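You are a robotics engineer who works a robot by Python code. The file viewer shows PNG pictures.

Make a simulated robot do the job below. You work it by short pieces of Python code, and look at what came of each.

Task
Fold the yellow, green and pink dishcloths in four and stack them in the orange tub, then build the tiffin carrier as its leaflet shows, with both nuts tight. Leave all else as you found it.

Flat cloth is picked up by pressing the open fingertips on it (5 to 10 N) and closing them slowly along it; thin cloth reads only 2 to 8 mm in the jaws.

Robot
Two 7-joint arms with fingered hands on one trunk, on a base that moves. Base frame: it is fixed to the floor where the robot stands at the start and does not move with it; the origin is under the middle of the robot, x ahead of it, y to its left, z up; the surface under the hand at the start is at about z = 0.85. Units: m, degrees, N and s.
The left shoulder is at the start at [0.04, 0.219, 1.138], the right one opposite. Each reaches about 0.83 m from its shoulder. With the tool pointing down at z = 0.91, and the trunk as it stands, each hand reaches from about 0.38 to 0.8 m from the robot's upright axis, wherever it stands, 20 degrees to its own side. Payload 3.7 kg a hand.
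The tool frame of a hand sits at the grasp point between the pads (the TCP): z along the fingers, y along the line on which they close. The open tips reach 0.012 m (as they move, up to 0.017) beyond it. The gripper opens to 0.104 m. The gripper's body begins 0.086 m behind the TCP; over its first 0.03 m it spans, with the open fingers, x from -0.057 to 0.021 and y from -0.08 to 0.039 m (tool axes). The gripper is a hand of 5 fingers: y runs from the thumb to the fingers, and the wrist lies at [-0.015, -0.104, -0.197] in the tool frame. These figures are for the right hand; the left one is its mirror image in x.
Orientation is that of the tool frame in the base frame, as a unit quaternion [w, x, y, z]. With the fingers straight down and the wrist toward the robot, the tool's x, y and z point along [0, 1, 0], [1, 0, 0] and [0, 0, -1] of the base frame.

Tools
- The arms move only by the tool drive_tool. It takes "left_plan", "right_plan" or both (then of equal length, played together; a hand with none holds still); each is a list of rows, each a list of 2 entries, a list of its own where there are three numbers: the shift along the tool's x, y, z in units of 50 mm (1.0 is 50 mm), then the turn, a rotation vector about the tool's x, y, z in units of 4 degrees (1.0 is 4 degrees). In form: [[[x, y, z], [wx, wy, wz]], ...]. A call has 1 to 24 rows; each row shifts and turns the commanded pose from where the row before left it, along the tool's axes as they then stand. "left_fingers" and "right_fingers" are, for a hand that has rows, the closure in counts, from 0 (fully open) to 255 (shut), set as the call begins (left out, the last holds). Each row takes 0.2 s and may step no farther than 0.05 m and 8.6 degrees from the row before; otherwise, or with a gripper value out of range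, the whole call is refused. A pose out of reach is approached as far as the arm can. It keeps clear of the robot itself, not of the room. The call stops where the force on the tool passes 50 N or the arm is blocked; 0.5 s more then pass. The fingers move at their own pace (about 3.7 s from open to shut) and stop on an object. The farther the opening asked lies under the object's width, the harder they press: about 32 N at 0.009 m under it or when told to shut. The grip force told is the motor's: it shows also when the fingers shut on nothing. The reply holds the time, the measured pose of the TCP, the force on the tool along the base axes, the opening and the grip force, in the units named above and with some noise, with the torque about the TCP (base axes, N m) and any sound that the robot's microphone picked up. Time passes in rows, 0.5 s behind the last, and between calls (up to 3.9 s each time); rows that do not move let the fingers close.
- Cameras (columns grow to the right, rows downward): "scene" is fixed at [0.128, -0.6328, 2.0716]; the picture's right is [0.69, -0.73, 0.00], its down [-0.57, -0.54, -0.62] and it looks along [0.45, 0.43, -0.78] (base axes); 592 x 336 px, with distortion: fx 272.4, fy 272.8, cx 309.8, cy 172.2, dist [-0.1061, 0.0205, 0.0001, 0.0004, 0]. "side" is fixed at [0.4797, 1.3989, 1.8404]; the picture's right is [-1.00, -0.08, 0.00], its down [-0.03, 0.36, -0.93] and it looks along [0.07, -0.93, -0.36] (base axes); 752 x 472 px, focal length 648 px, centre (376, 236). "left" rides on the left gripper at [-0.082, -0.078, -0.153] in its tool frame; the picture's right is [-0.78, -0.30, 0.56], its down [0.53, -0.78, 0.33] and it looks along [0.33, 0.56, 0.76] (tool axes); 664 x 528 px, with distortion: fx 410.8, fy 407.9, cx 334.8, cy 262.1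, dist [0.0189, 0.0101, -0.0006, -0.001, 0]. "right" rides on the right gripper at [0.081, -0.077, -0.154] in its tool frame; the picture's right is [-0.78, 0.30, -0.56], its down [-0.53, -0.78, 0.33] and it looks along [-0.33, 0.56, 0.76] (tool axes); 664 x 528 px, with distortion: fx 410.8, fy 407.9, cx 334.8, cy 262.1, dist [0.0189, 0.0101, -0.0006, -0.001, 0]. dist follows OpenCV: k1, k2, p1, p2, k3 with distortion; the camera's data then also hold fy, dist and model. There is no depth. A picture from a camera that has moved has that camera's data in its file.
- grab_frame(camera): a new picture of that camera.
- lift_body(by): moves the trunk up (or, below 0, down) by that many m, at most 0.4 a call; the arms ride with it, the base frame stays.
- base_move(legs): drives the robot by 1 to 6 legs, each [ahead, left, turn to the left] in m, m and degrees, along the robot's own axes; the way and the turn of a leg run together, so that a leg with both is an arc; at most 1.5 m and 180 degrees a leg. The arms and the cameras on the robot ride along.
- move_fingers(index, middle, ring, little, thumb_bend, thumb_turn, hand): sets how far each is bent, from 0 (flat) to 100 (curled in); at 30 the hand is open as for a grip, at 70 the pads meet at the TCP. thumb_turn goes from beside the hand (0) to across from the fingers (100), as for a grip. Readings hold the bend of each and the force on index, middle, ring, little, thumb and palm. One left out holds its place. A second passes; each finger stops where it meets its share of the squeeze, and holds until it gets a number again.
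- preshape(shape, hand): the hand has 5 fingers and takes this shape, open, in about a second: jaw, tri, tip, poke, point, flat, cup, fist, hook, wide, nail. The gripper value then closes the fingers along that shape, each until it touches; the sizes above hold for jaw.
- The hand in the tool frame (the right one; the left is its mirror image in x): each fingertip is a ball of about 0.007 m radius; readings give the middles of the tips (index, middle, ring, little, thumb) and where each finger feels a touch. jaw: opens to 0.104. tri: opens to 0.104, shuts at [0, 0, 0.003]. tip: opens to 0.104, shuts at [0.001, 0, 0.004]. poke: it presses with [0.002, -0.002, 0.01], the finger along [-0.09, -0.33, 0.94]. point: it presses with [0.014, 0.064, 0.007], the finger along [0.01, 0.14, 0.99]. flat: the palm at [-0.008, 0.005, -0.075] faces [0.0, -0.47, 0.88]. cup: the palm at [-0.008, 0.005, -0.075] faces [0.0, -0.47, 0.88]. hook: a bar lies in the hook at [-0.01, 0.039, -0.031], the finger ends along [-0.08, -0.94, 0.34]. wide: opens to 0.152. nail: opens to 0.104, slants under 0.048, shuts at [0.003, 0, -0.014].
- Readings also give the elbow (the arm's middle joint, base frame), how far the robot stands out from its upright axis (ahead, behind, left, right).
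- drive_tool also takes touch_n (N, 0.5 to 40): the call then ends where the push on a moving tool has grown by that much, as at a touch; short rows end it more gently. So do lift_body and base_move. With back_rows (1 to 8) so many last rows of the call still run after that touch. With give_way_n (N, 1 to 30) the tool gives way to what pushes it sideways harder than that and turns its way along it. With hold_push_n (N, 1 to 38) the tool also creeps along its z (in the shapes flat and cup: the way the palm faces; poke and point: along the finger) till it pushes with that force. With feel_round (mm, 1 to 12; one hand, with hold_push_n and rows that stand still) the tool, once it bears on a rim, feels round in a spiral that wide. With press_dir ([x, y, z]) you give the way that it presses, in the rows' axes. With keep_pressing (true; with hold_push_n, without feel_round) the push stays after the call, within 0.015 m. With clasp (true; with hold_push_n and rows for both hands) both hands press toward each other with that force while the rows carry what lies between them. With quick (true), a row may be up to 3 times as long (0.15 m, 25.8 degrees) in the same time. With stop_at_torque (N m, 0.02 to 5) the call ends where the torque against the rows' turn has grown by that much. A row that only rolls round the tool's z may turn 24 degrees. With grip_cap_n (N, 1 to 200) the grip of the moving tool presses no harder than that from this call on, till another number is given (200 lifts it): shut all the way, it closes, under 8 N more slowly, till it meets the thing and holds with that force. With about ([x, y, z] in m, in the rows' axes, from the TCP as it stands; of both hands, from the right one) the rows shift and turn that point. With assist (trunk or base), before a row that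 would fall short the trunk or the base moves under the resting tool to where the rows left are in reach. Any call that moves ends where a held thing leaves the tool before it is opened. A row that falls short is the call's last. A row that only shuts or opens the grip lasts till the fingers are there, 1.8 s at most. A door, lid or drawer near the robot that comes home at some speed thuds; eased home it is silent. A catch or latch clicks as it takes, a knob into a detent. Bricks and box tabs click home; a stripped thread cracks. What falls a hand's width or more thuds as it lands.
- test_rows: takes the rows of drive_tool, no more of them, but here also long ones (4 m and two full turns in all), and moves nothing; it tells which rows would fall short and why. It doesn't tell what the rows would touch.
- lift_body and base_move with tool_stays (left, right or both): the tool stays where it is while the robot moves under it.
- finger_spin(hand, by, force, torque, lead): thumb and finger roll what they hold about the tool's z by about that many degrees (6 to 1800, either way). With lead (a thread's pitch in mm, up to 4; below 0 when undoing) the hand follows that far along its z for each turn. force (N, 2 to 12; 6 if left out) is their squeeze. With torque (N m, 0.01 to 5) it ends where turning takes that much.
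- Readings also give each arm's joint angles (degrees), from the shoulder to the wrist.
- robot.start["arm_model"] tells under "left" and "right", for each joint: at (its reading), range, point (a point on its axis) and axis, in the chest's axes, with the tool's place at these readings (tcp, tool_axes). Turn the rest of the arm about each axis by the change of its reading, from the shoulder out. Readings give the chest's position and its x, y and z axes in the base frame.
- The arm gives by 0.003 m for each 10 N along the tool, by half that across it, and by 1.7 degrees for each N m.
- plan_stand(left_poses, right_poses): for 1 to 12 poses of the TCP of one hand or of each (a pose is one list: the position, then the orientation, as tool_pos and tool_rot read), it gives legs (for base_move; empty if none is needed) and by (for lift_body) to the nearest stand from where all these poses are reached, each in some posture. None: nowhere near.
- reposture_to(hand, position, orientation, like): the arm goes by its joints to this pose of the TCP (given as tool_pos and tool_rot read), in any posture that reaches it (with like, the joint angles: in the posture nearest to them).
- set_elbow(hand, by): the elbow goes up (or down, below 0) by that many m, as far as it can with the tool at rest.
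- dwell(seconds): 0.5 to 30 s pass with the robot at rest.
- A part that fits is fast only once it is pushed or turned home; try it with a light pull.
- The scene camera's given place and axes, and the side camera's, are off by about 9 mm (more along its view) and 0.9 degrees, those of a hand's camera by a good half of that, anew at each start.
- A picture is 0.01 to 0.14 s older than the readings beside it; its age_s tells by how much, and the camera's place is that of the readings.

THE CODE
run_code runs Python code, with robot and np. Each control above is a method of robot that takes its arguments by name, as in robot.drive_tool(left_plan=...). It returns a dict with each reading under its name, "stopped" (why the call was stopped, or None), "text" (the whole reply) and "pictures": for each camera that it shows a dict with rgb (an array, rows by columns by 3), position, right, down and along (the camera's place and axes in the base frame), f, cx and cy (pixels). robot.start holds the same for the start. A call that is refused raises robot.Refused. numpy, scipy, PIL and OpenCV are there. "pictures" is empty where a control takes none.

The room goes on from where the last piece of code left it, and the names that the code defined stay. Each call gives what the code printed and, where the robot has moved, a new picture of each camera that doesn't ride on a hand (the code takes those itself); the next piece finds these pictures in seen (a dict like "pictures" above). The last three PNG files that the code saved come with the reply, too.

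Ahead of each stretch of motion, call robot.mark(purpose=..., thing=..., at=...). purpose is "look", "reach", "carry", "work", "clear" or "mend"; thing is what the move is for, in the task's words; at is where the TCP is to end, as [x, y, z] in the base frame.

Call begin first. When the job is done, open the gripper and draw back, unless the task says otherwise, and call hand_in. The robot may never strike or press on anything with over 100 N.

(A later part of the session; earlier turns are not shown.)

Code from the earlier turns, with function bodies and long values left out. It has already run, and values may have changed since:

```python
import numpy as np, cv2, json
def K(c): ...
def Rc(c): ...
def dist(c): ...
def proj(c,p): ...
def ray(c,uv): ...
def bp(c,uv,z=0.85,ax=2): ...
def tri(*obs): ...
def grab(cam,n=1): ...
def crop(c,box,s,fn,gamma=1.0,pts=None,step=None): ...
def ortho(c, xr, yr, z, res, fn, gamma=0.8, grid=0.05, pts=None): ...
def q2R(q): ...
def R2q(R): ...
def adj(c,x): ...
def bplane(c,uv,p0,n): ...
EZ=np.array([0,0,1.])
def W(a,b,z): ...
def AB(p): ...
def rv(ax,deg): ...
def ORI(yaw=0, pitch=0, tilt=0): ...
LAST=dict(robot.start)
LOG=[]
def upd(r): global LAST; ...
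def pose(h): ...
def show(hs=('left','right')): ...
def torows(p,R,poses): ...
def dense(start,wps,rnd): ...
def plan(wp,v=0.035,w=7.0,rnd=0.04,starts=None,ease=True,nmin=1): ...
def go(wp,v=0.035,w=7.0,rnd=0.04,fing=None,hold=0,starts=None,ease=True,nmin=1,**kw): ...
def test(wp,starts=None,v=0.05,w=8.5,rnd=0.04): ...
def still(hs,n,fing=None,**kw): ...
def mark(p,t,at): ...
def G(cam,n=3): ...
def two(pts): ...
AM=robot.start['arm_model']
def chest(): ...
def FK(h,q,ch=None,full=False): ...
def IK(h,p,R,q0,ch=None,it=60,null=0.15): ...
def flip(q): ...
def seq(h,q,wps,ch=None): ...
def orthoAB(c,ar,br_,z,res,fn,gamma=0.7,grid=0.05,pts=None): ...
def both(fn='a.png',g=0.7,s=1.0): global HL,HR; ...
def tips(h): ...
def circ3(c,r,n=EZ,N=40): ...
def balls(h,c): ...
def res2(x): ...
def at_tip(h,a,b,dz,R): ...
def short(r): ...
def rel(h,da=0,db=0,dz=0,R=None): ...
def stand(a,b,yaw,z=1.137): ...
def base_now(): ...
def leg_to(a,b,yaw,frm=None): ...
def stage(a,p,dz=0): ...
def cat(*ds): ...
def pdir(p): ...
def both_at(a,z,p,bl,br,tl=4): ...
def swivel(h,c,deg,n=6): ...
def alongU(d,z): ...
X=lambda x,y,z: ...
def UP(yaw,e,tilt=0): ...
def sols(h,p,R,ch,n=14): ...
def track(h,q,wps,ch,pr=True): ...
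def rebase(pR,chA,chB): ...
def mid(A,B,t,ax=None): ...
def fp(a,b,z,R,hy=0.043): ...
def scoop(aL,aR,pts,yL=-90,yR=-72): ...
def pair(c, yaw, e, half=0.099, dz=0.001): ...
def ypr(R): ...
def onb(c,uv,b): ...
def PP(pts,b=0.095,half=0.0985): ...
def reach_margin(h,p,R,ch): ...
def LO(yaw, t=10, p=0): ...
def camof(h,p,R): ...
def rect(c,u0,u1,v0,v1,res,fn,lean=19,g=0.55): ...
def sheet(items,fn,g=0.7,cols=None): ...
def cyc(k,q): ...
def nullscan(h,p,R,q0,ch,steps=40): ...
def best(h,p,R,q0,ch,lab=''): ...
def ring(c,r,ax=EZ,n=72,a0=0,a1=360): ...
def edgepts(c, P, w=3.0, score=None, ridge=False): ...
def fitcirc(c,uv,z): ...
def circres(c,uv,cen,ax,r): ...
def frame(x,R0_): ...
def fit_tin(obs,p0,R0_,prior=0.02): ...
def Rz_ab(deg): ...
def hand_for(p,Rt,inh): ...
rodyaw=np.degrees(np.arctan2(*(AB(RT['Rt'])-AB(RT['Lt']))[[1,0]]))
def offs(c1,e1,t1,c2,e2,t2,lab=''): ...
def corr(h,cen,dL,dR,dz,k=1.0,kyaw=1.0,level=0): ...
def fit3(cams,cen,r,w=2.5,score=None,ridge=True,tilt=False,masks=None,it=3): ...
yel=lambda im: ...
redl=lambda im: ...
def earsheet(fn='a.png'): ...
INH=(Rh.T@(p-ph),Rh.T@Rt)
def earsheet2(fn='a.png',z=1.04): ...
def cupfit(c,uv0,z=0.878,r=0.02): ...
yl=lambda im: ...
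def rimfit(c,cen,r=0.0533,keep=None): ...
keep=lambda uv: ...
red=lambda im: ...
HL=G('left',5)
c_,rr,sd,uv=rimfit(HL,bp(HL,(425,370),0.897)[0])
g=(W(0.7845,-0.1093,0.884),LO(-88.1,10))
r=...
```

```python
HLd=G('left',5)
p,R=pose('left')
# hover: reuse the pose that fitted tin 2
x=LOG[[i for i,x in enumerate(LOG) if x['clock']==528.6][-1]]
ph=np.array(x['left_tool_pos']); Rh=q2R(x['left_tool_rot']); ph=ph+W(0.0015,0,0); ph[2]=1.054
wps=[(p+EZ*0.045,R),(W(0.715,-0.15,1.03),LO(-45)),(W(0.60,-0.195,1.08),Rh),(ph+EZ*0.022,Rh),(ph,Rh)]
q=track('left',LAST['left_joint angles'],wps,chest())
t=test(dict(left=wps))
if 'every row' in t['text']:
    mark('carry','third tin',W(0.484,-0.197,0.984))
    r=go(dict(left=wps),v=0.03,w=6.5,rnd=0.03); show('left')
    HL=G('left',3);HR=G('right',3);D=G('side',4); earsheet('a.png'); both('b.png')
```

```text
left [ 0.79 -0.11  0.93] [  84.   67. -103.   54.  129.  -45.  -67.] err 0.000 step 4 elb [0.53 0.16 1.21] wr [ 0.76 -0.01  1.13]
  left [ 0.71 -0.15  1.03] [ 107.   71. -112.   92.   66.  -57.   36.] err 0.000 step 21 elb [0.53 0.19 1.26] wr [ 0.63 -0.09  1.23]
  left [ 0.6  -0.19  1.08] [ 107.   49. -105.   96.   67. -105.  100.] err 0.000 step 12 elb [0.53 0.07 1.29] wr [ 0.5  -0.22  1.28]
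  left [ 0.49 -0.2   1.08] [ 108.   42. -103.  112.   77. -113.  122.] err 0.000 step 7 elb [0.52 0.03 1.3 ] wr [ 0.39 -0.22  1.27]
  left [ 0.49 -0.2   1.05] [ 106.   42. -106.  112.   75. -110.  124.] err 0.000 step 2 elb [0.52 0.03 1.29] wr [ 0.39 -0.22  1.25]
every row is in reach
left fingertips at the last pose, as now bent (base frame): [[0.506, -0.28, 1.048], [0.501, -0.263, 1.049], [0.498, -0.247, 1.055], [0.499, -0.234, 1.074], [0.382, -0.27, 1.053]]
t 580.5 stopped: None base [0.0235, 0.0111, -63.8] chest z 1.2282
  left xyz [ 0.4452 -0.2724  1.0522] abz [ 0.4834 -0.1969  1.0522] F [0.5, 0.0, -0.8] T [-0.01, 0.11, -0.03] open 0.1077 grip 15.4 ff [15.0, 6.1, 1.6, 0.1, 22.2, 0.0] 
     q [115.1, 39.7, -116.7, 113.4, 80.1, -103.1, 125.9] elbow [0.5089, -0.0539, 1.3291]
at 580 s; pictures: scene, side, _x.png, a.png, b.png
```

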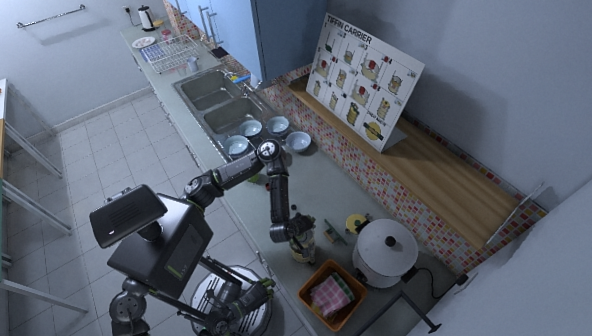

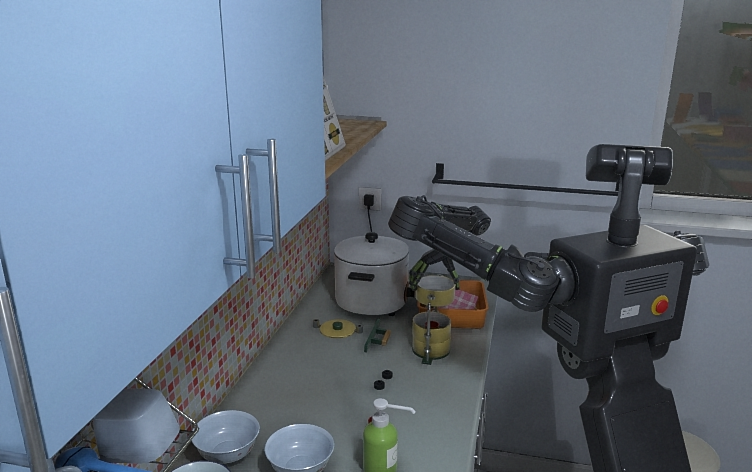

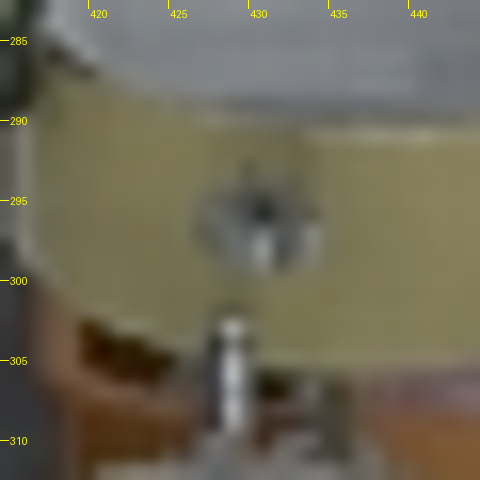

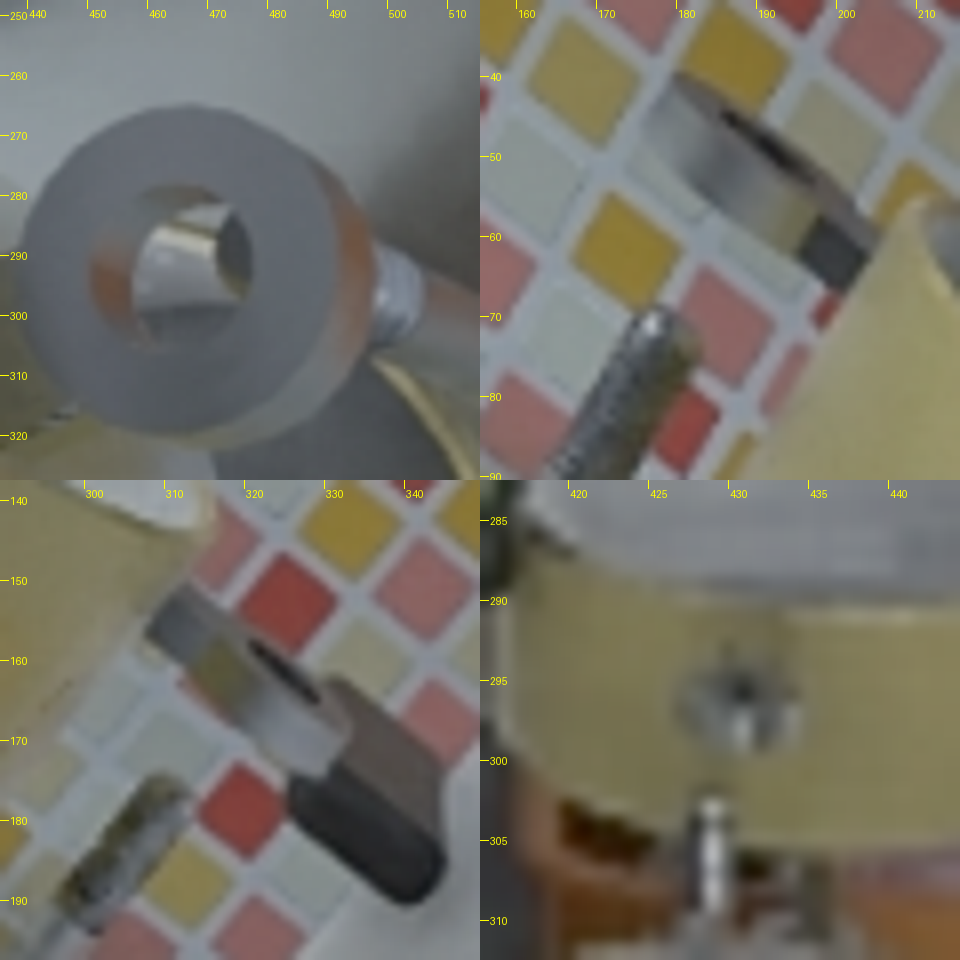

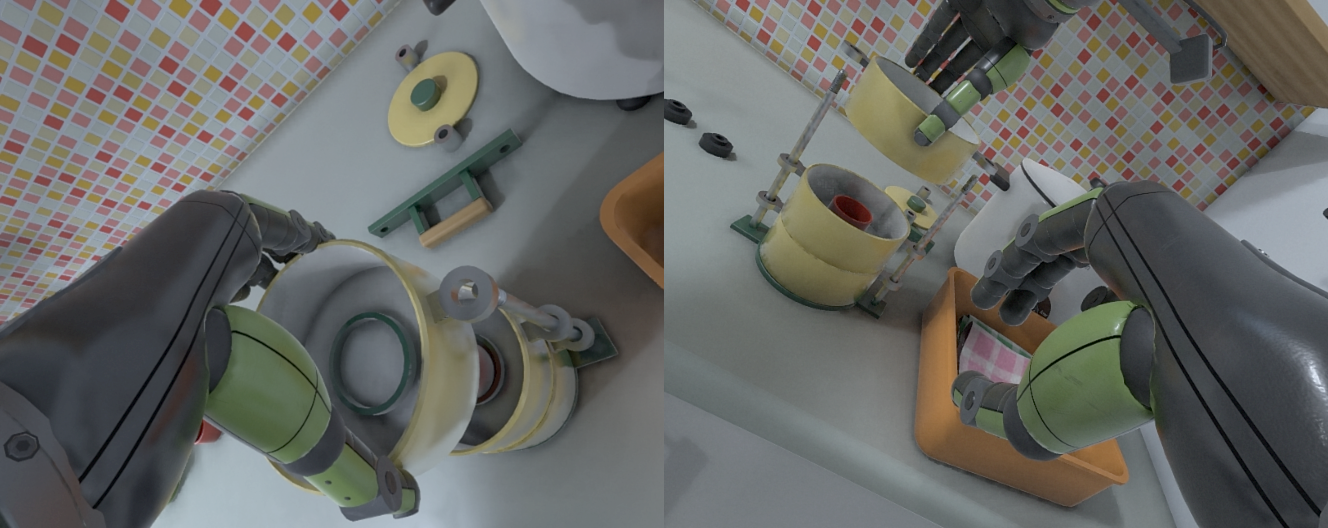

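```python
dR=offs(HL,(464,292),(478.7,290.5),HR,(325,161.3),(311.3,176),'right')
dL=offs(D,(430.6,295.7),(429,302.5),HR,(191.3,49),(180,71.5),'left')
cen=(tri((HL,(464,292)),(HR,(325,161.3)))[0]+tri((D,(430.6,295.7)),(HR,(191.3,49)))[0])/2
```

```text
right part [ 0.4769 -0.259   1.0537] [0.0009 0.0009] tip [ 0.4825 -0.258   1.0337] [0.0009 0.0009] offset mm [-5.6 -1.  20.1]
left part [ 0.4782 -0.1187  1.0557] [0.0002 0.0002] tip [ 0.4819 -0.1188  1.0344] [0.0004 0.0004] offset mm [-3.6  0.1 21.3]
at 580 s; pictures: none, as the robot has not moved
```

```python
p1,R1=corr('left',cen,dL,dR,-0.0095,kyaw=0.8)
r=go(dict(left=[(p1,R1)]),v=0.004,hold=1,touch_n=3); show('left')
HL=G('left',3);HR=G('right',3);D=G('side',4); earsheet2('a.png')
```

```text
t 582.2 stopped: None base [0.0235, 0.0111, -63.8] chest z 1.2282
  left xyz [ 0.4506 -0.2726  1.0427] abz [ 0.4887 -0.1962  1.0427] F [0.3, 0.5, -0.8] T [-0.06, 0.07, -0.05] open 0.1081 grip 15.0 ff [14.6, 6.3, 2.1, 0.0, 22.3, 0.0] 
     q [114.0, 40.3, -117.3, 113.0, 78.8, -102.1, 126.1] elbow [0.511, -0.0531, 1.3231]
at 582 s; pictures: scene, side, _x.png, a.png
```

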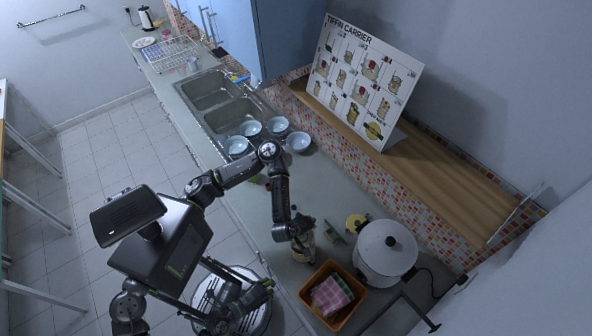

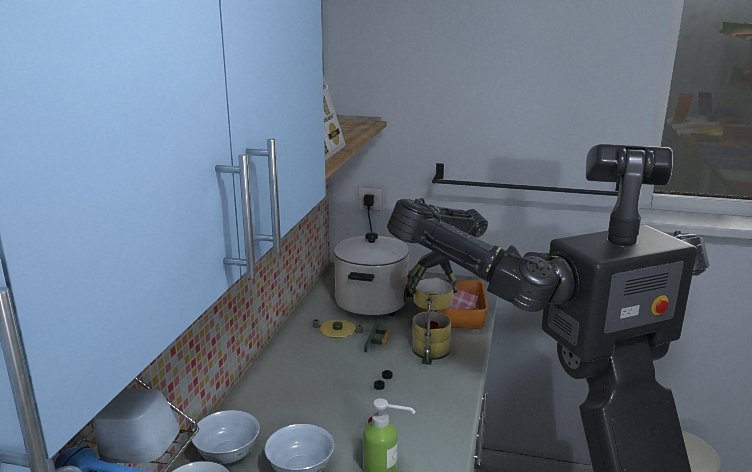

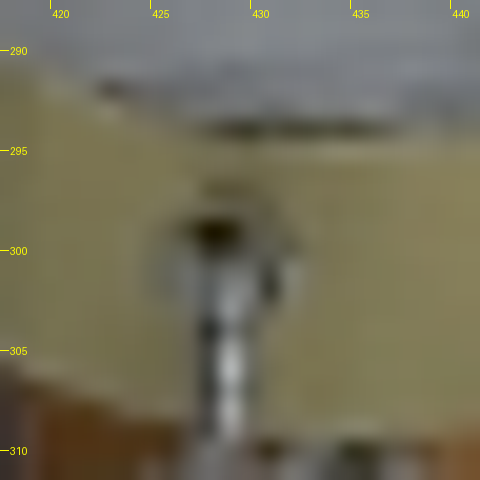

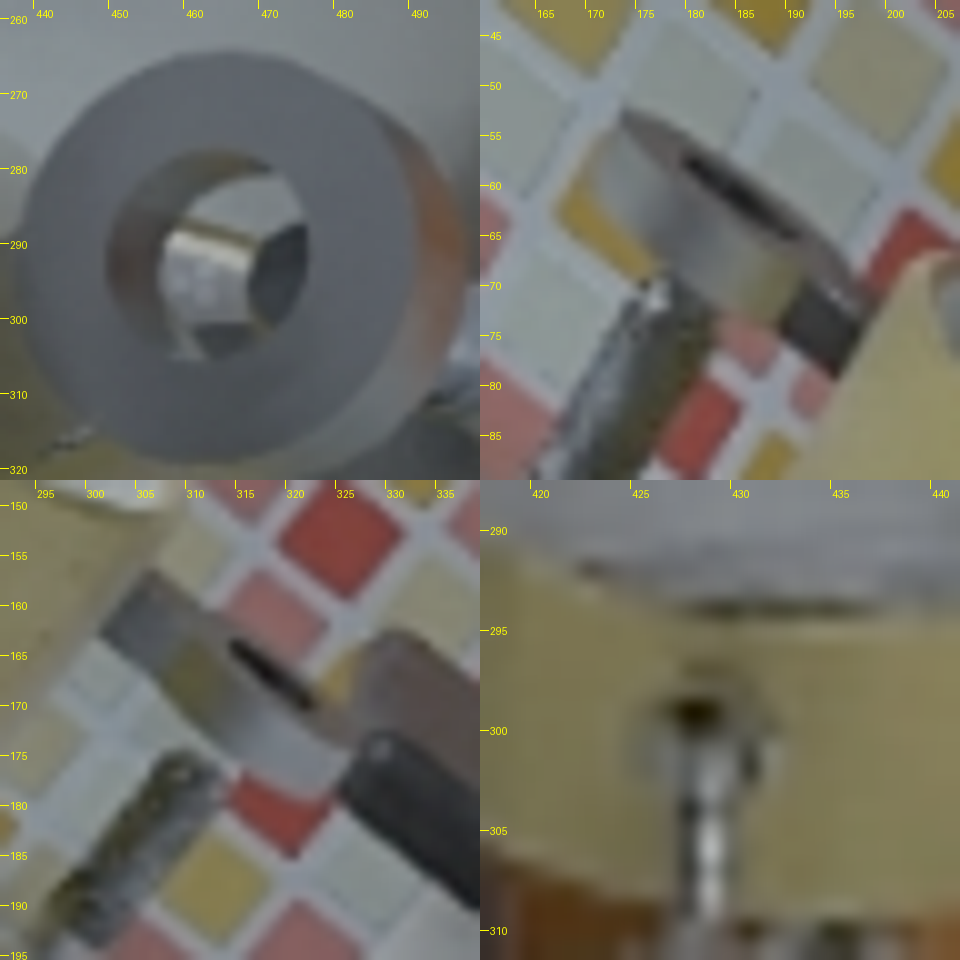

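```python
dR=offs(HL,(463.3,291.7),(476.3,295.3),HR,(318.6,167),(311.3,176),'right')
dL=offs(D,(428.7,299),(429,302.5),HR,(185.5,61.3),(180,71.5),'left')
p,R=pose('left')
r=go(dict(left=[(p-EZ*0.02+W(-0.0003,0,0),R)]),v=0.004,touch_n=3); show('left')
HL=G('left',2);HR=G('right',2);D=G('side',3); earsheet2('a.png',z=1.03)
```

```text
right part [ 0.4826 -0.2581  1.0448] [0.0009 0.0009] tip [ 0.4833 -0.2582  1.0334] [0.0007 0.0007] offset mm [-0.8  0.1 11.3]
left part [ 0.4829 -0.1184  1.0445] [0.0009 0.0009] tip [ 0.4819 -0.1187  1.0345] [0.0004 0.0004] offset mm [ 1.   0.3 10. ]
t 584.0 stopped: None base [0.0235, 0.0111, -63.8] chest z 1.2282
  left xyz [ 0.451  -0.2726  1.0225] abz [ 0.4891 -0.1961  1.0225] F [0.3, 0.3, -0.9] T [-0.04, 0.06, -0.04] open 0.1049 grip 14.9 ff [11.2, 7.4, 2.5, 0.0, 20.9, 0.1] 
     q [111.5, 40.1, -118.1, 113.0, 76.7, -100.8, 127.5] elbow [0.5121, -0.0579, 1.3131]
at 584 s; pictures: scene, side, _x.png, a.png
```

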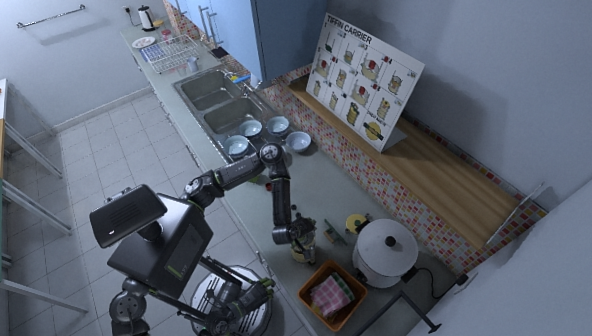

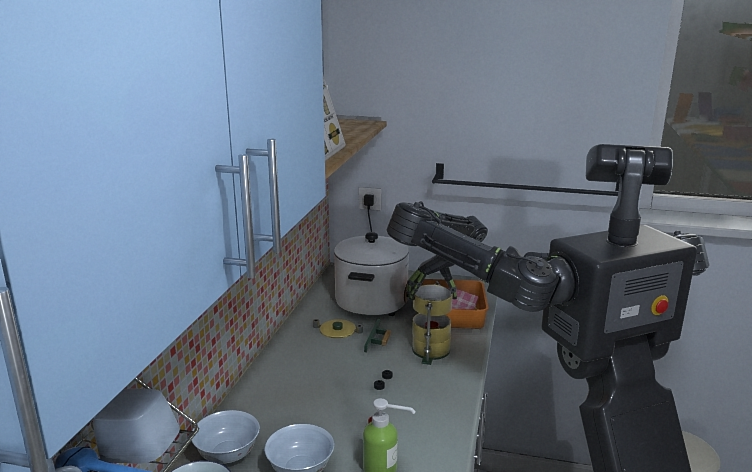

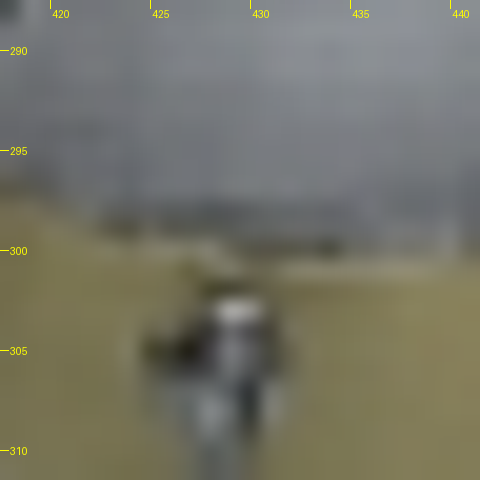

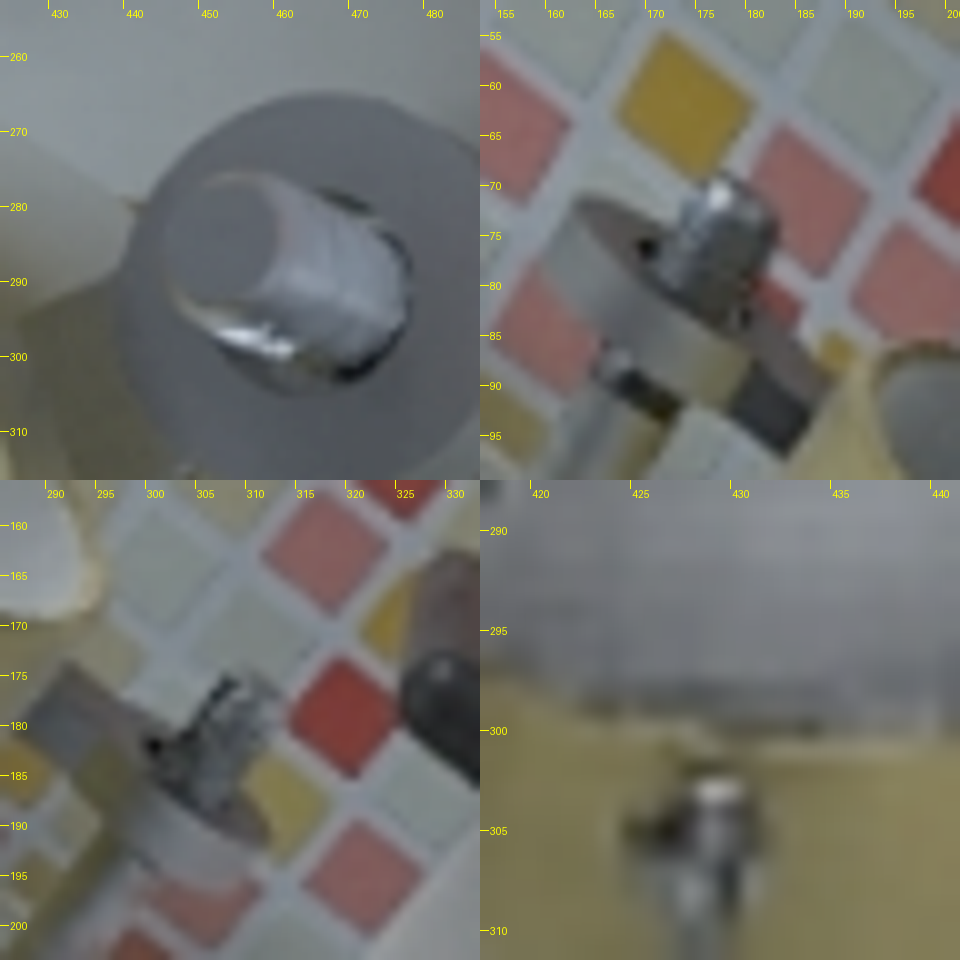

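```python
cen2=W(0.483,-0.1883,1.025)
p2,R2=corr('left',cen2,np.array([0.001,0,0.003]),np.array([0.0,0,0]),-0.008,level=1)
print(ypr(R2),ypr(pose('left')[1]))
pe=p2.copy(); pe[2]=0.976
r=go(dict(left=[(p2,R2),(pe,R2)]),v=0.004,rnd=0.001,touch_n=4)
show('left')
HL=G('left',3);HR=G('right',3);D=G('side',3)
sheet([(HL,(470,370),110,3.2),(HR,(195,195),110,3.2)],'a.png',cols=2)
```

```text
(array([ 0.99,  0.13, -0.01]), array([-0.03,  0.13, -0.99])) (array([ 0.99,  0.13, -0.01]), array([-0.03,  0.15, -0.99]))
STOP stopped in row 13 (left hand): the force on the tool changed by as much as was asked; the commanded pose now lies on the row's line, as far along as the tool got
t 587.3 stopped: stopped in row 13 (left hand): the force on the tool changed by as much as was asked; the commanded pose now lies on the row's line, as far along as the tool got base [0.0235, 0.0111, -63.8] chest z 1.2285
  left xyz [ 0.4503 -0.2726  0.9803] abz [ 0.4884 -0.1962  0.9803] F [0.0, -0.4, 0.5] T [0.02, 0.13, 0.0] open 0.1049 grip 14.8 ff [11.1, 7.4, 2.5, 0.0, 21.3, 0.1] 
     q [106.8, 39.6, -120.5, 112.7, 72.5, -96.7, 131.4] elbow [0.5141, -0.065, 1.2931]
at 587 s; pictures: scene, side, _x.png, a.png
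```

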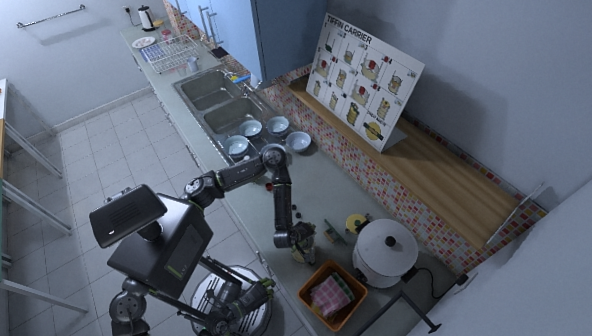

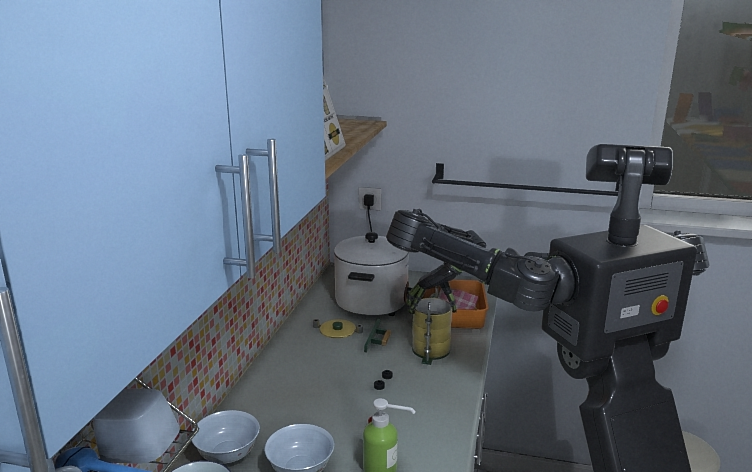

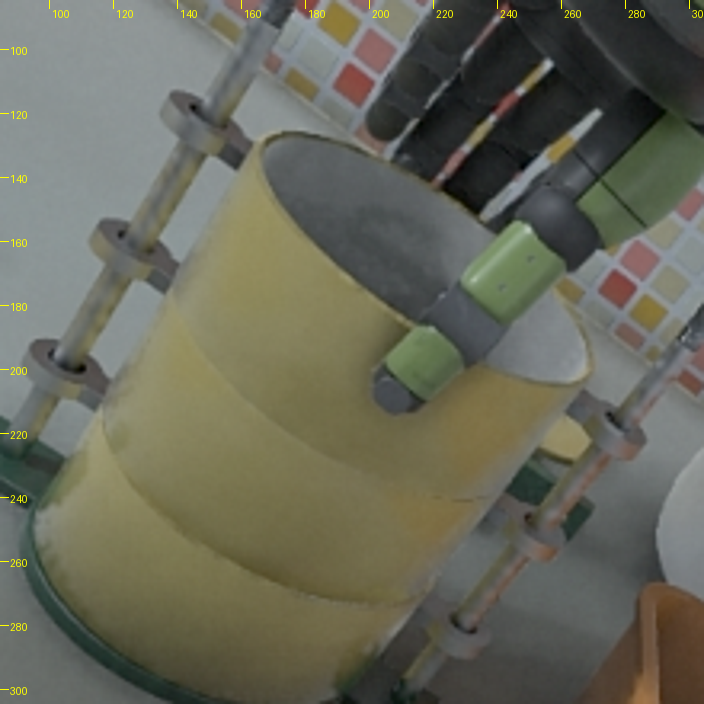

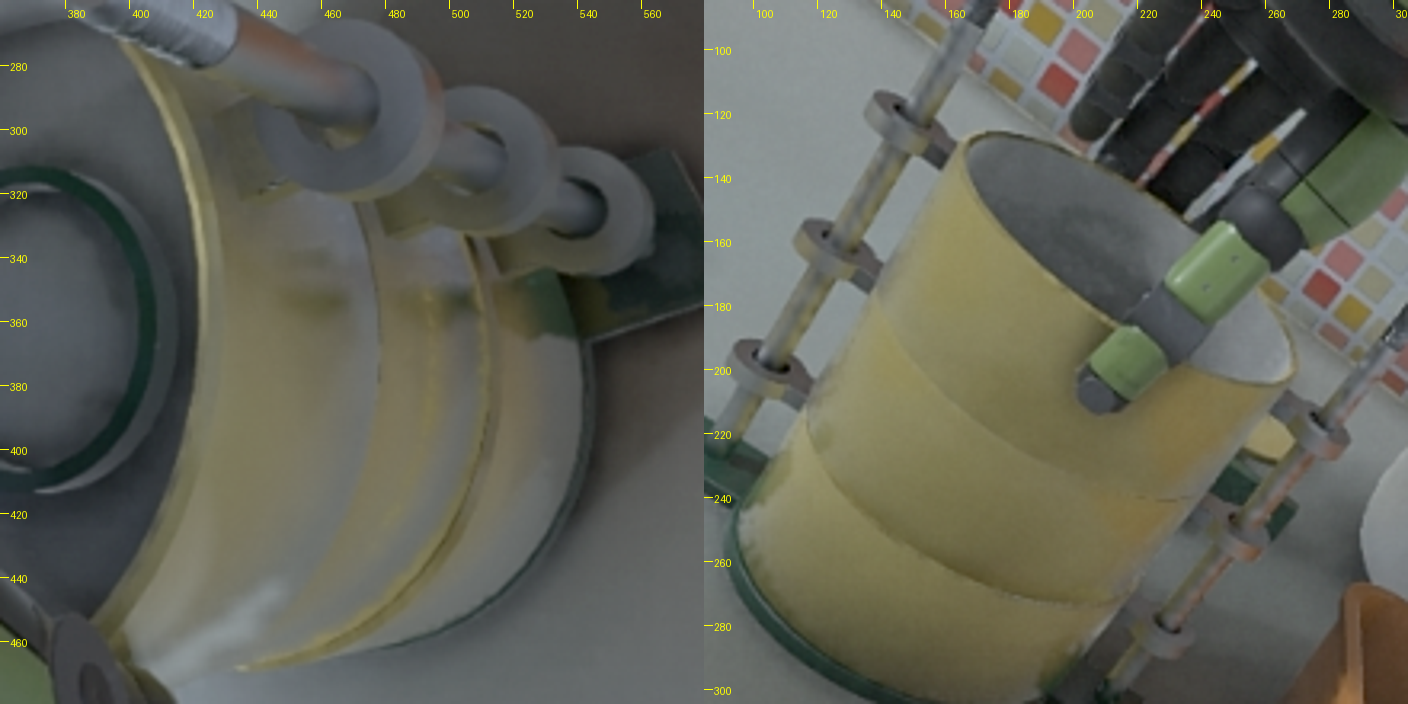

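```python
p,R=pose('left')
up=(p+EZ*0.09,R)
print(AM['left']['range'])
for yaw in (0,-10,-20):
    wps=[up,(W(0.57,-0.05,1.07),LO(0,8)),(W(0.555,0.19,0.97),LO(yaw,8)),(W(0.549,0.213,0.925),LO(yaw,8))]
    q=track('left',LAST['left_joint angles'],wps+[(W(0.549,0.213,0.872),LO(yaw,8))],chest())
    test(dict(left=wps+[(W(0.549,0.213,0.872),LO(yaw,8))]));
f=FK('left',LAST['left_joint angles'],chest(),True); print([np.round(AB(x),3) for x in f[2]])
f=FK('right',LAST['right_joint angles'],chest(),True); print([np.round(AB(x),3) for x in f[2]])
```

```text
[[-66.0, 170.0], [-23.0, 147.0], [-147.0, 147.0], [2.0, 144.0], [-164.0, 164.0], [-115.0, 115.0], [-172.0, 172.0]]
  left [ 0.49 -0.2   1.07] [ 116.   41. -115.  112.   81. -104.  124.] err 0.000 step 3 elb [0.51 0.04 1.33] wr [ 0.39 -0.22  1.27]
  left [ 0.57 -0.05  1.07] [ 125.   78. -120.  129.   63. -103.   97.] err 0.000 step 8 elb [0.51 0.23 1.27] wr [ 0.47 -0.06  1.27]
  left [0.56 0.19 0.97] [ 106.  139. -111.  140.   39.  -79.   58.] err 0.003 step 9 elb [0.28 0.41 1.16] wr [0.45 0.18 1.17]
  left [0.55 0.21 0.92] [ 103.  143. -120.  137.   31.  -68.   59.] err 0.000 step 5 elb [0.25 0.42 1.16] wr [0.44 0.2  1.12]
  left [0.55 0.21 0.87] [ 105.  141. -132.  131.   21.  -63.   65.] err 0.000 step 6 elb [0.26 0.42 1.15] wr [0.44 0.2  1.07]
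every row is in reach
left fingertips at the last pose, as now bent (base frame): [[0.631, 0.106, 0.868], [0.633, 0.125, 0.868], [0.632, 0.141, 0.876], [0.634, 0.154, 0.894], [0.513, 0.132, 0.872]]
  left [ 0.49 -0.2   1.07] [ 116.   41. -115.  112.   81. -104.  124.] err 0.000 step 3 elb [0.51 0.04 1.33] wr [ 0.39 -0.22  1.27]
  left [ 0.57 -0.05  1.07] [ 125.   78. -120.  129.   63. -103.   97.] err 0.000 step 8 elb [0.51 0.23 1.27] wr [ 0.47 -0.06  1.27]
  left [0.56 0.19 0.97] [ 106.  142. -110.  139.   43.  -71.   44.] err 0.003 step 10 elb [0.26 0.42 1.16] wr [0.45 0.2  1.17]
  left [0.55 0.21 0.92] [ 102.  145. -118.  135.   36.  -60.   46.] err 0.004 step 6 elb [0.24 0.42 1.17] wr [0.45 0.22 1.12]
  left [0.55 0.21 0.87] [ 105.  144. -130.  130.   25.  -54.   51.] err 0.000 step 6 elb [0.24 0.42 1.15] wr [0.44 0.22 1.07]
every row is in reach
left fingertips at the last pose, as now bent (base frame): [[0.628, 0.097, 0.868], [0.633, 0.115, 0.868], [0.634, 0.131, 0.876], [0.638, 0.143, 0.894], [0.516, 0.143, 0.872]]
  left [ 0.49 -0.2   1.07] [ 116.   41. -115.  112.   81. -104.  124.] err 0.000 step 3 elb [0.51 0.04 1.33] wr [ 0.39 -0.22  1.27]
  left [ 0.57 -0.05  1.07] [ 125.   78. -120.  129.   63. -103.   97.] err 0.000 step 8 elb [0.51 0.23 1.27] wr [ 0.47 -0.06  1.27]
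  left [0.56 0.19 0.97] [ 106.  145. -108.  137.   50.  -64.   30.] err 0.002 step 11 elb [0.24 0.42 1.16] wr [0.45 0.21 1.17]
  left [0.55 0.21 0.92] [  97.  145. -116.  133.   42.  -49.   35.] err 0.009 step 8 elb [0.24 0.42 1.19] wr [0.45 0.23 1.12]
  left [0.55 0.21 0.87] [ 101.  144. -128.  128.   31.  -44.   40.] err 0.000 step 6 elb [0.24 0.42 1.17] wr [0.45 0.24 1.07]
every row is in reach
left fingertips at the last pose, as now bent (base frame): [[0.623, 0.089, 0.868], [0.631, 0.105, 0.869], [0.635, 0.121, 0.876], [0.641, 0.132, 0.894], [0.52, 0.154, 0.872]]
[array([0.166, 0.07 , 1.229]), array([0.221, 0.11 , 1.229]), array([0.312, 0.088, 1.25 ]), array([0.519, 0.019, 1.293]), array([ 0.489, -0.065,  1.258]), array([ 0.389, -0.219,  1.181]), array([ 0.42 , -0.209,  1.137])]
[array([-0.079, -0.106,  1.229]), array([-0.134, -0.146,  1.229]), array([-0.163, -0.232,  1.199]), array([-0.209, -0.438,  1.126]), array([-0.117, -0.411,  1.128]), array([ 0.059, -0.319,  1.148]), array([ 0.11 , -0.314,  1.128])]
at 587 s; pictures: scene, side
```

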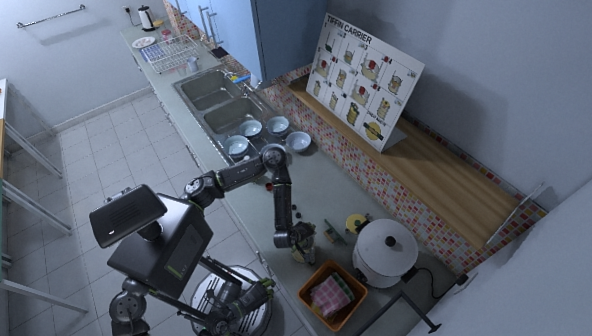

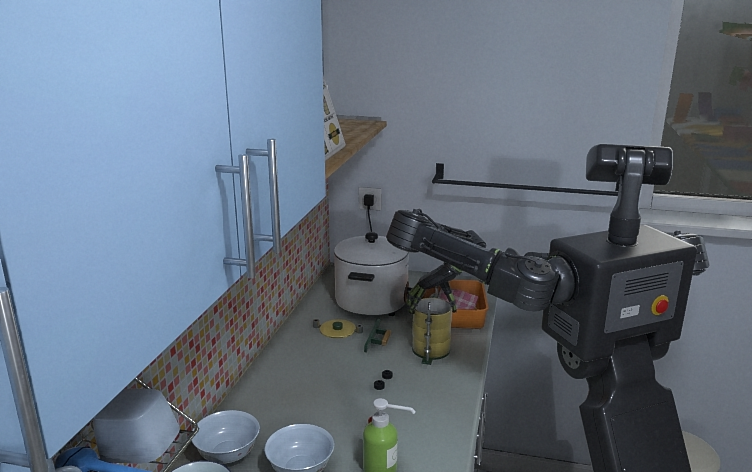

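```python
wps=[up,(W(0.57,-0.06,1.06),LO(0,8)),(W(0.565,0.12,0.97),LO(0,8)),(W(0.549,0.21,0.925),LO(0,8))]
mark('clear','third tin',up[0])
still('left',4,dict(left=42))
print(LAST['left_opening'],LAST['left_finger forces'])
mark('reach','third cup',W(0.549,0.213,0.872))
r=go(dict(left=wps),v=0.033,rnd=0.025)
show('left'); print(AB(np.array(LAST['left_elbow'])))
upd(robot.preshape(shape='tri',hand='left'))
both('b.png')
```

```text
0.1273 [0.0, 0.0, 0.1, 0.0, 0.0, 0.0]
t 593.4 stopped: None base [0.0235, 0.0111, -63.8] chest z 1.2287
  left xyz [0.5761 0.1181 0.9249] abz [0.5494 0.2096 0.9249] F [0.3, 0.4, 0.4] T [-0.04, 0.06, -0.06] open 0.1273 grip 0.1 ff [0.1, 0.0, 0.0, 0.0, 0.0, 0.0] 
     q [95.1, 138.4, -118.3, 136.8, 30.2, -64.8, 67.1] elbow [0.3359, 0.3721, 1.2]
[0.2714 0.4215 1.2   ]
at 594 s; pictures: scene, side, b.png
```

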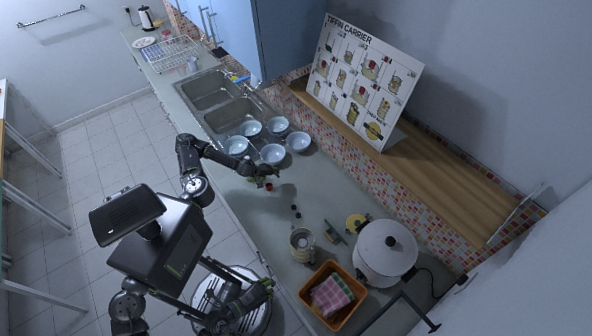

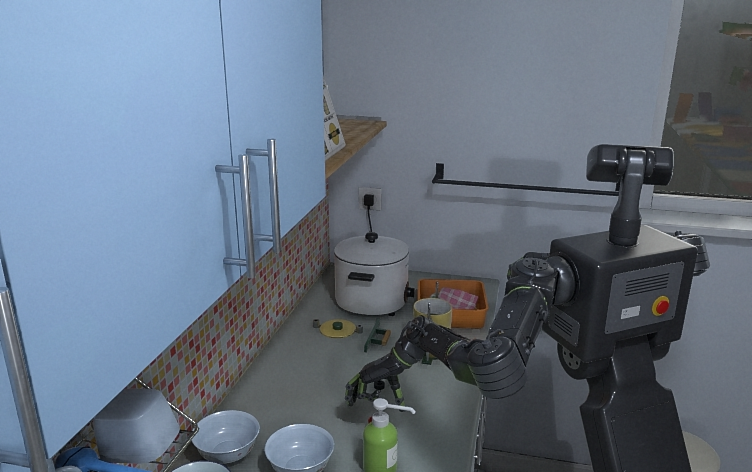

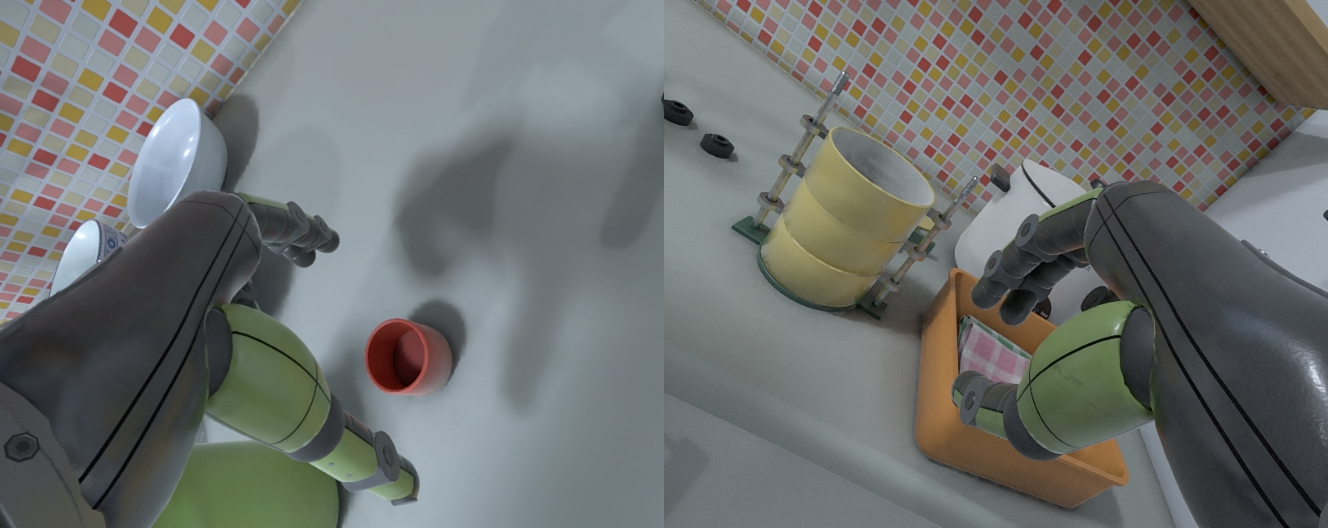

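```python
HL=G('left',4)
cen,r_,sd=cupfit(HL,(396,356)); print(AB(cen),r_,sd)
if abs(r_-0.0193)<0.001 and sd<0.0005:
    g=(np.r_[cen[:2],0.872],LO(0,8))
    r=go(dict(left=[g]),v=0.008,fing=dict(left=116),touch_n=5)
    show('left')
    if not r['stopped']:
        r=still('left',8,dict(left=255),grip_cap_n=8); show('left'); print(LAST['left_fingertips'],LAST['left_touch'])
both('b.png')
```

```text
[0.5487 0.2141 0.878 ] 0.019330637964254223 9.275779438808211e-05
t 597.0 stopped: None base [0.0235, 0.0111, -63.8] chest z 1.2305
  left xyz [0.5763 0.1228 0.8716] abz [0.5489 0.2143 0.8716] F [0.2, 0.2, 0.1] T [0.0, 0.04, -0.04] open 0.0566 grip 0.1 ff [0.0, 0.0, 0.1, 0.0, 0.1, 0.0] 
     q [93.1, 132.7, -130.0, 131.0, 18.8, -58.2, 78.8] elbow [0.3632, 0.362, 1.2071]
t 599.8 stopped: None base [0.0235, 0.0111, -63.8] chest z 1.2305
  left xyz [0.5763 0.1224 0.8715] abz [0.5489 0.2139 0.8715] F [0.1, 0.2, 0.4] T [-0.02, 0.05, -0.04] open 0.0321 grip 5.8 ff [3.9, 2.2, 0.1, 0.0, 6.0, 0.1] 
     q [93.2, 132.6, -130.1, 131.0, 18.8, -58.2, 78.8] elbow [0.3632, 0.362, 1.2071]
[[-0.0085, 0.0242, 0.0044], [0.0093, 0.0232, 0.0037], [0.0252, -0.0053, -0.065], [0.0378, -0.0051, -0.0695], [-0.0003, -0.026, 0.0025]] [[-0.0075, 0.0192, 0.0051], [0.0077, 0.0174, 0.0026], None, None, [-0.0013, -0.0213, 0.0031]]
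at 600 s; pictures: scene, side, b.png
```

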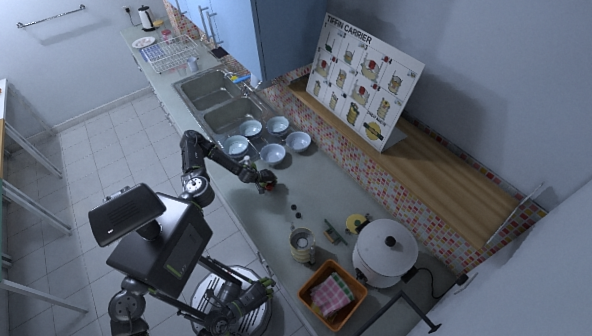

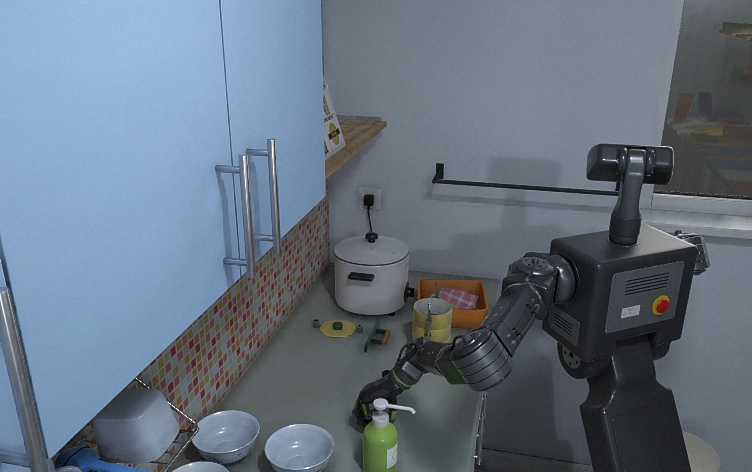

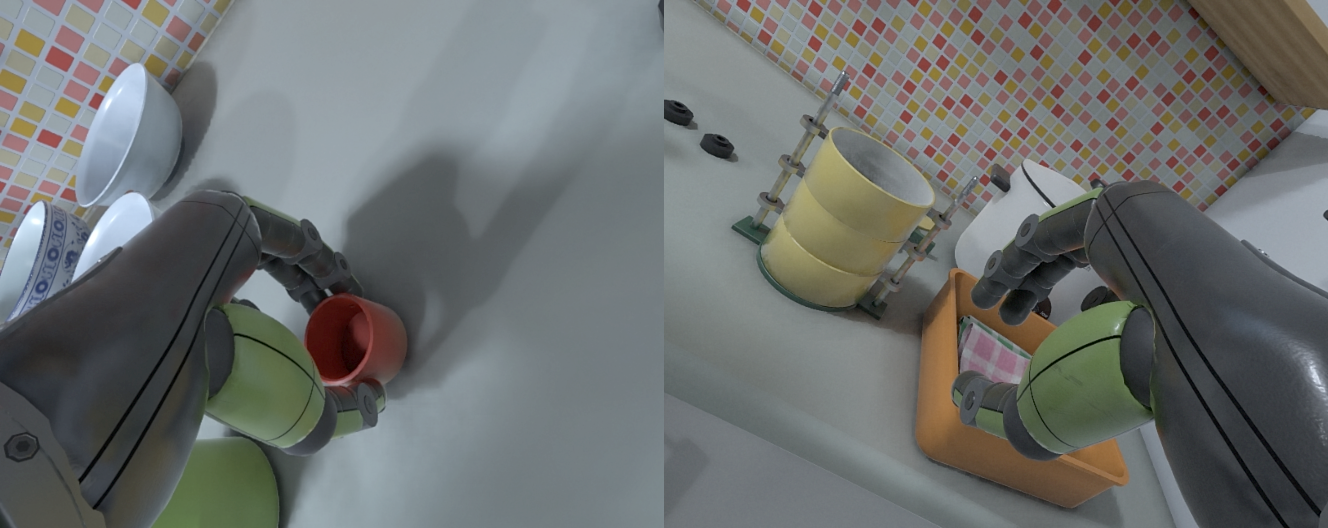

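```python
R=LO(0,8); p,_=pose('left')
wps=[(p+EZ*0.03,R),(W(0.575,0.04,1.0),R),(W(0.575,-0.165,1.05),R),(W(0.4848,-0.1868,1.045),R),(W(0.4848,-0.1868,1.0),R)]
t=test(dict(left=wps))
if 'every row' in t['text']:
    mark('carry','third cup',W(0.4845,-0.1868,0.974))
    r=go(dict(left=wps),v=0.03,rnd=0.025,hold=1); show('left')
    HL=G('left',4)
    p,R=pose('left'); zc=p[2]+0.878-0.8715
    cc,rc,sd=cupfit(HL,(339,338),z=zc); print('cup',AB(cc),rc,sd,'tcp',AB(p))
    crop(HL,(280,220,500,470),4,'a.png',0.5,pts=np.r_[ring(cc,rc,n=24),ring(W(0.4845,-0.187,0.991),0.0533,n=48),ring(W(0.4845,-0.187,0.955),0.0246,n=24)]);
```

```text
every row is in reach
left fingertips at the last pose, as now bent (base frame): [[0.469, -0.274, 0.995], [0.471, -0.256, 0.997], [0.444, -0.245, 1.068], [0.446, -0.234, 1.074], [0.421, -0.257, 0.997]]
t 605.2 stopped: None base [0.0235, 0.0111, -63.8] chest z 1.2294
  left xyz [ 0.4469 -0.2615  0.999 ] abz [ 0.4833 -0.1858  0.999 ] F [0.4, 0.2, 0.0] T [-0.01, 0.06, -0.03] open 0.0321 grip 5.6 ff [4.0, 2.2, 0.1, 0.0, 5.9, 0.0] 
     q [105.0, 44.3, -114.6, 119.0, 67.2, -100.9, 125.2] elbow [0.5259, -0.044, 1.284]
cup [ 0.4832 -0.1864  1.0055] 0.01944601128521528 0.000554636609079552 tcp [ 0.4833 -0.1858  0.999 ]
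at 605 s; pictures: scene, side, a.png
```

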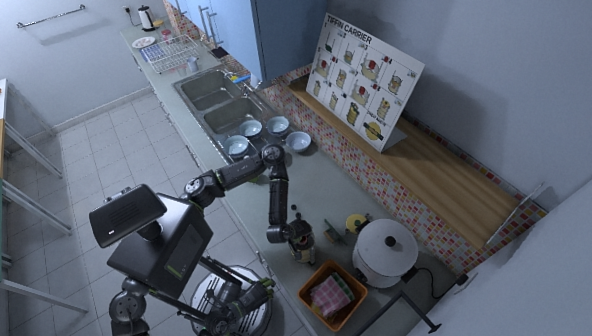

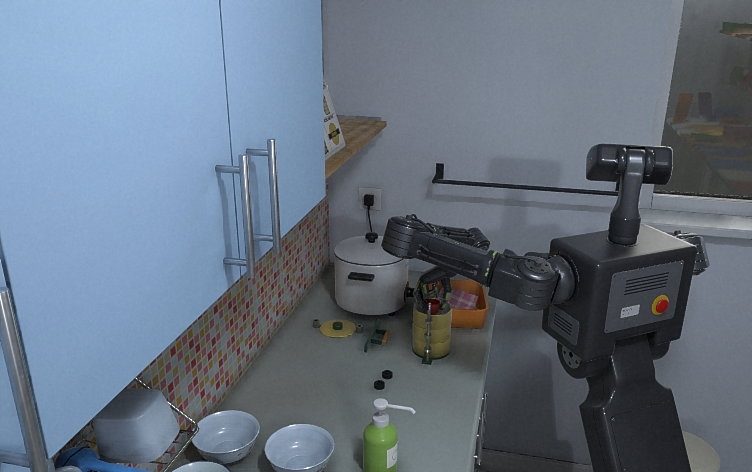

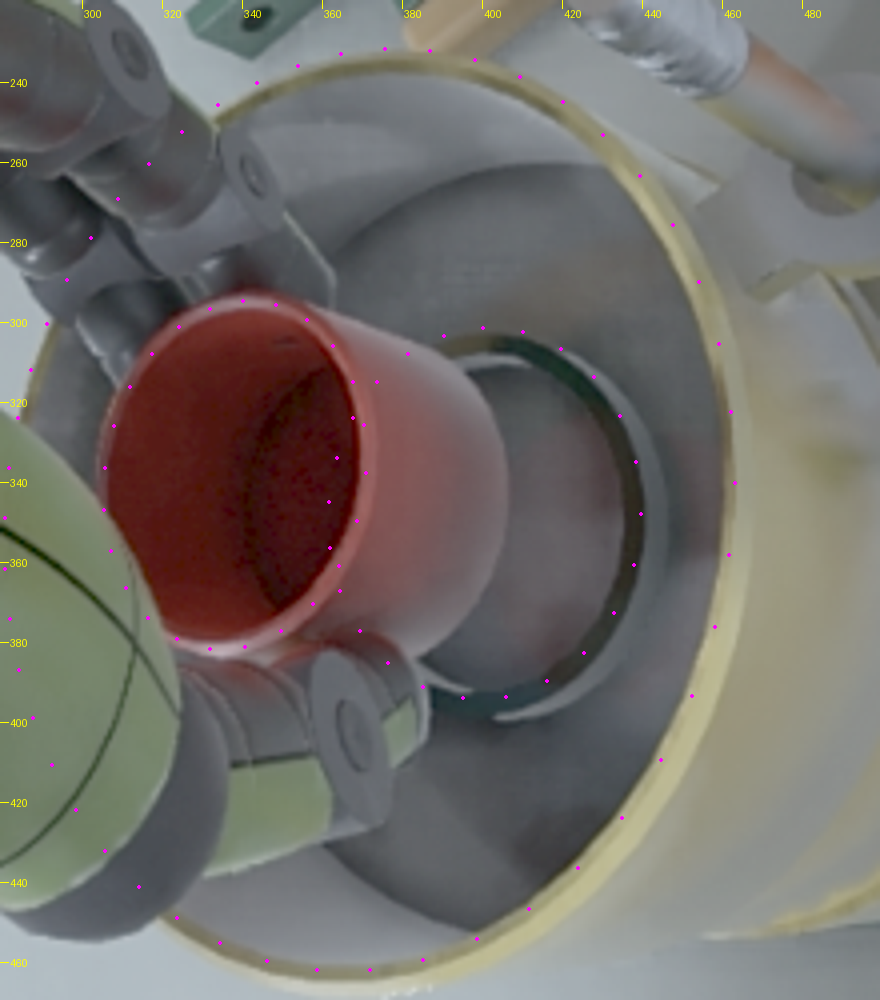

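```python
rp=np.array([(392,306),(402,305),(415,308.5),(427,318.5),(435,333),(438,348),(435,366),(427,381),(414,392),(400,395.5),(390,394.5)])
c_,rr,sd=fitcirc(HL,rp,p[2]-0.0472); print(AB(c_),rr,sd, 'cup',AB(cc))
d=(c_-cc)[:2]; tg=p.copy(); tg[:2]+=d; tg+=W(0.0003,-0.0007,0); print(AB(tg))
R=LO(0,8)
r=go(dict(left=[(np.r_[tg[:2],0.989],R),(np.r_[tg[:2],0.964],R)]),v=0.004,rnd=0.002,touch_n=2.5)
show('left')
HL=G('left',4)
crop(HL,(250,220,470,470),4,'a.png',0.5);
```

```text
[ 0.4849 -0.1842  0.9518] 0.024403716553842988 9.86907035641051e-05 cup [ 0.4832 -0.1864  1.0055]
[ 0.4853 -0.1844  0.999 ]
STOP stopped in row 9 (left hand): the force on the tool changed by as much as was asked; the commanded pose now lies on the row's line, as far along as the tool got
t 607.4 stopped: stopped in row 9 (left hand): the force on the tool changed by as much as was asked; the commanded pose now lies on the row's line, as far along as the tool got base [0.0235, 0.0111, -63.8] chest z 1.2294
  left xyz [ 0.4489 -0.2603  0.9742] abz [ 0.4851 -0.1843  0.9742] F [-1.2, -0.4, 0.4] T [0.01, 0.0, -0.06] open 0.0333 grip 6.4 ff [4.1, 4.0, 0.0, 0.1, 6.8, 0.0] 
     q [101.7, 43.8, -115.9, 118.1, 64.1, -99.6, 126.3] elbow [0.5259, -0.0489, 1.271]
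at 607 s; pictures: scene, side, a.png
```

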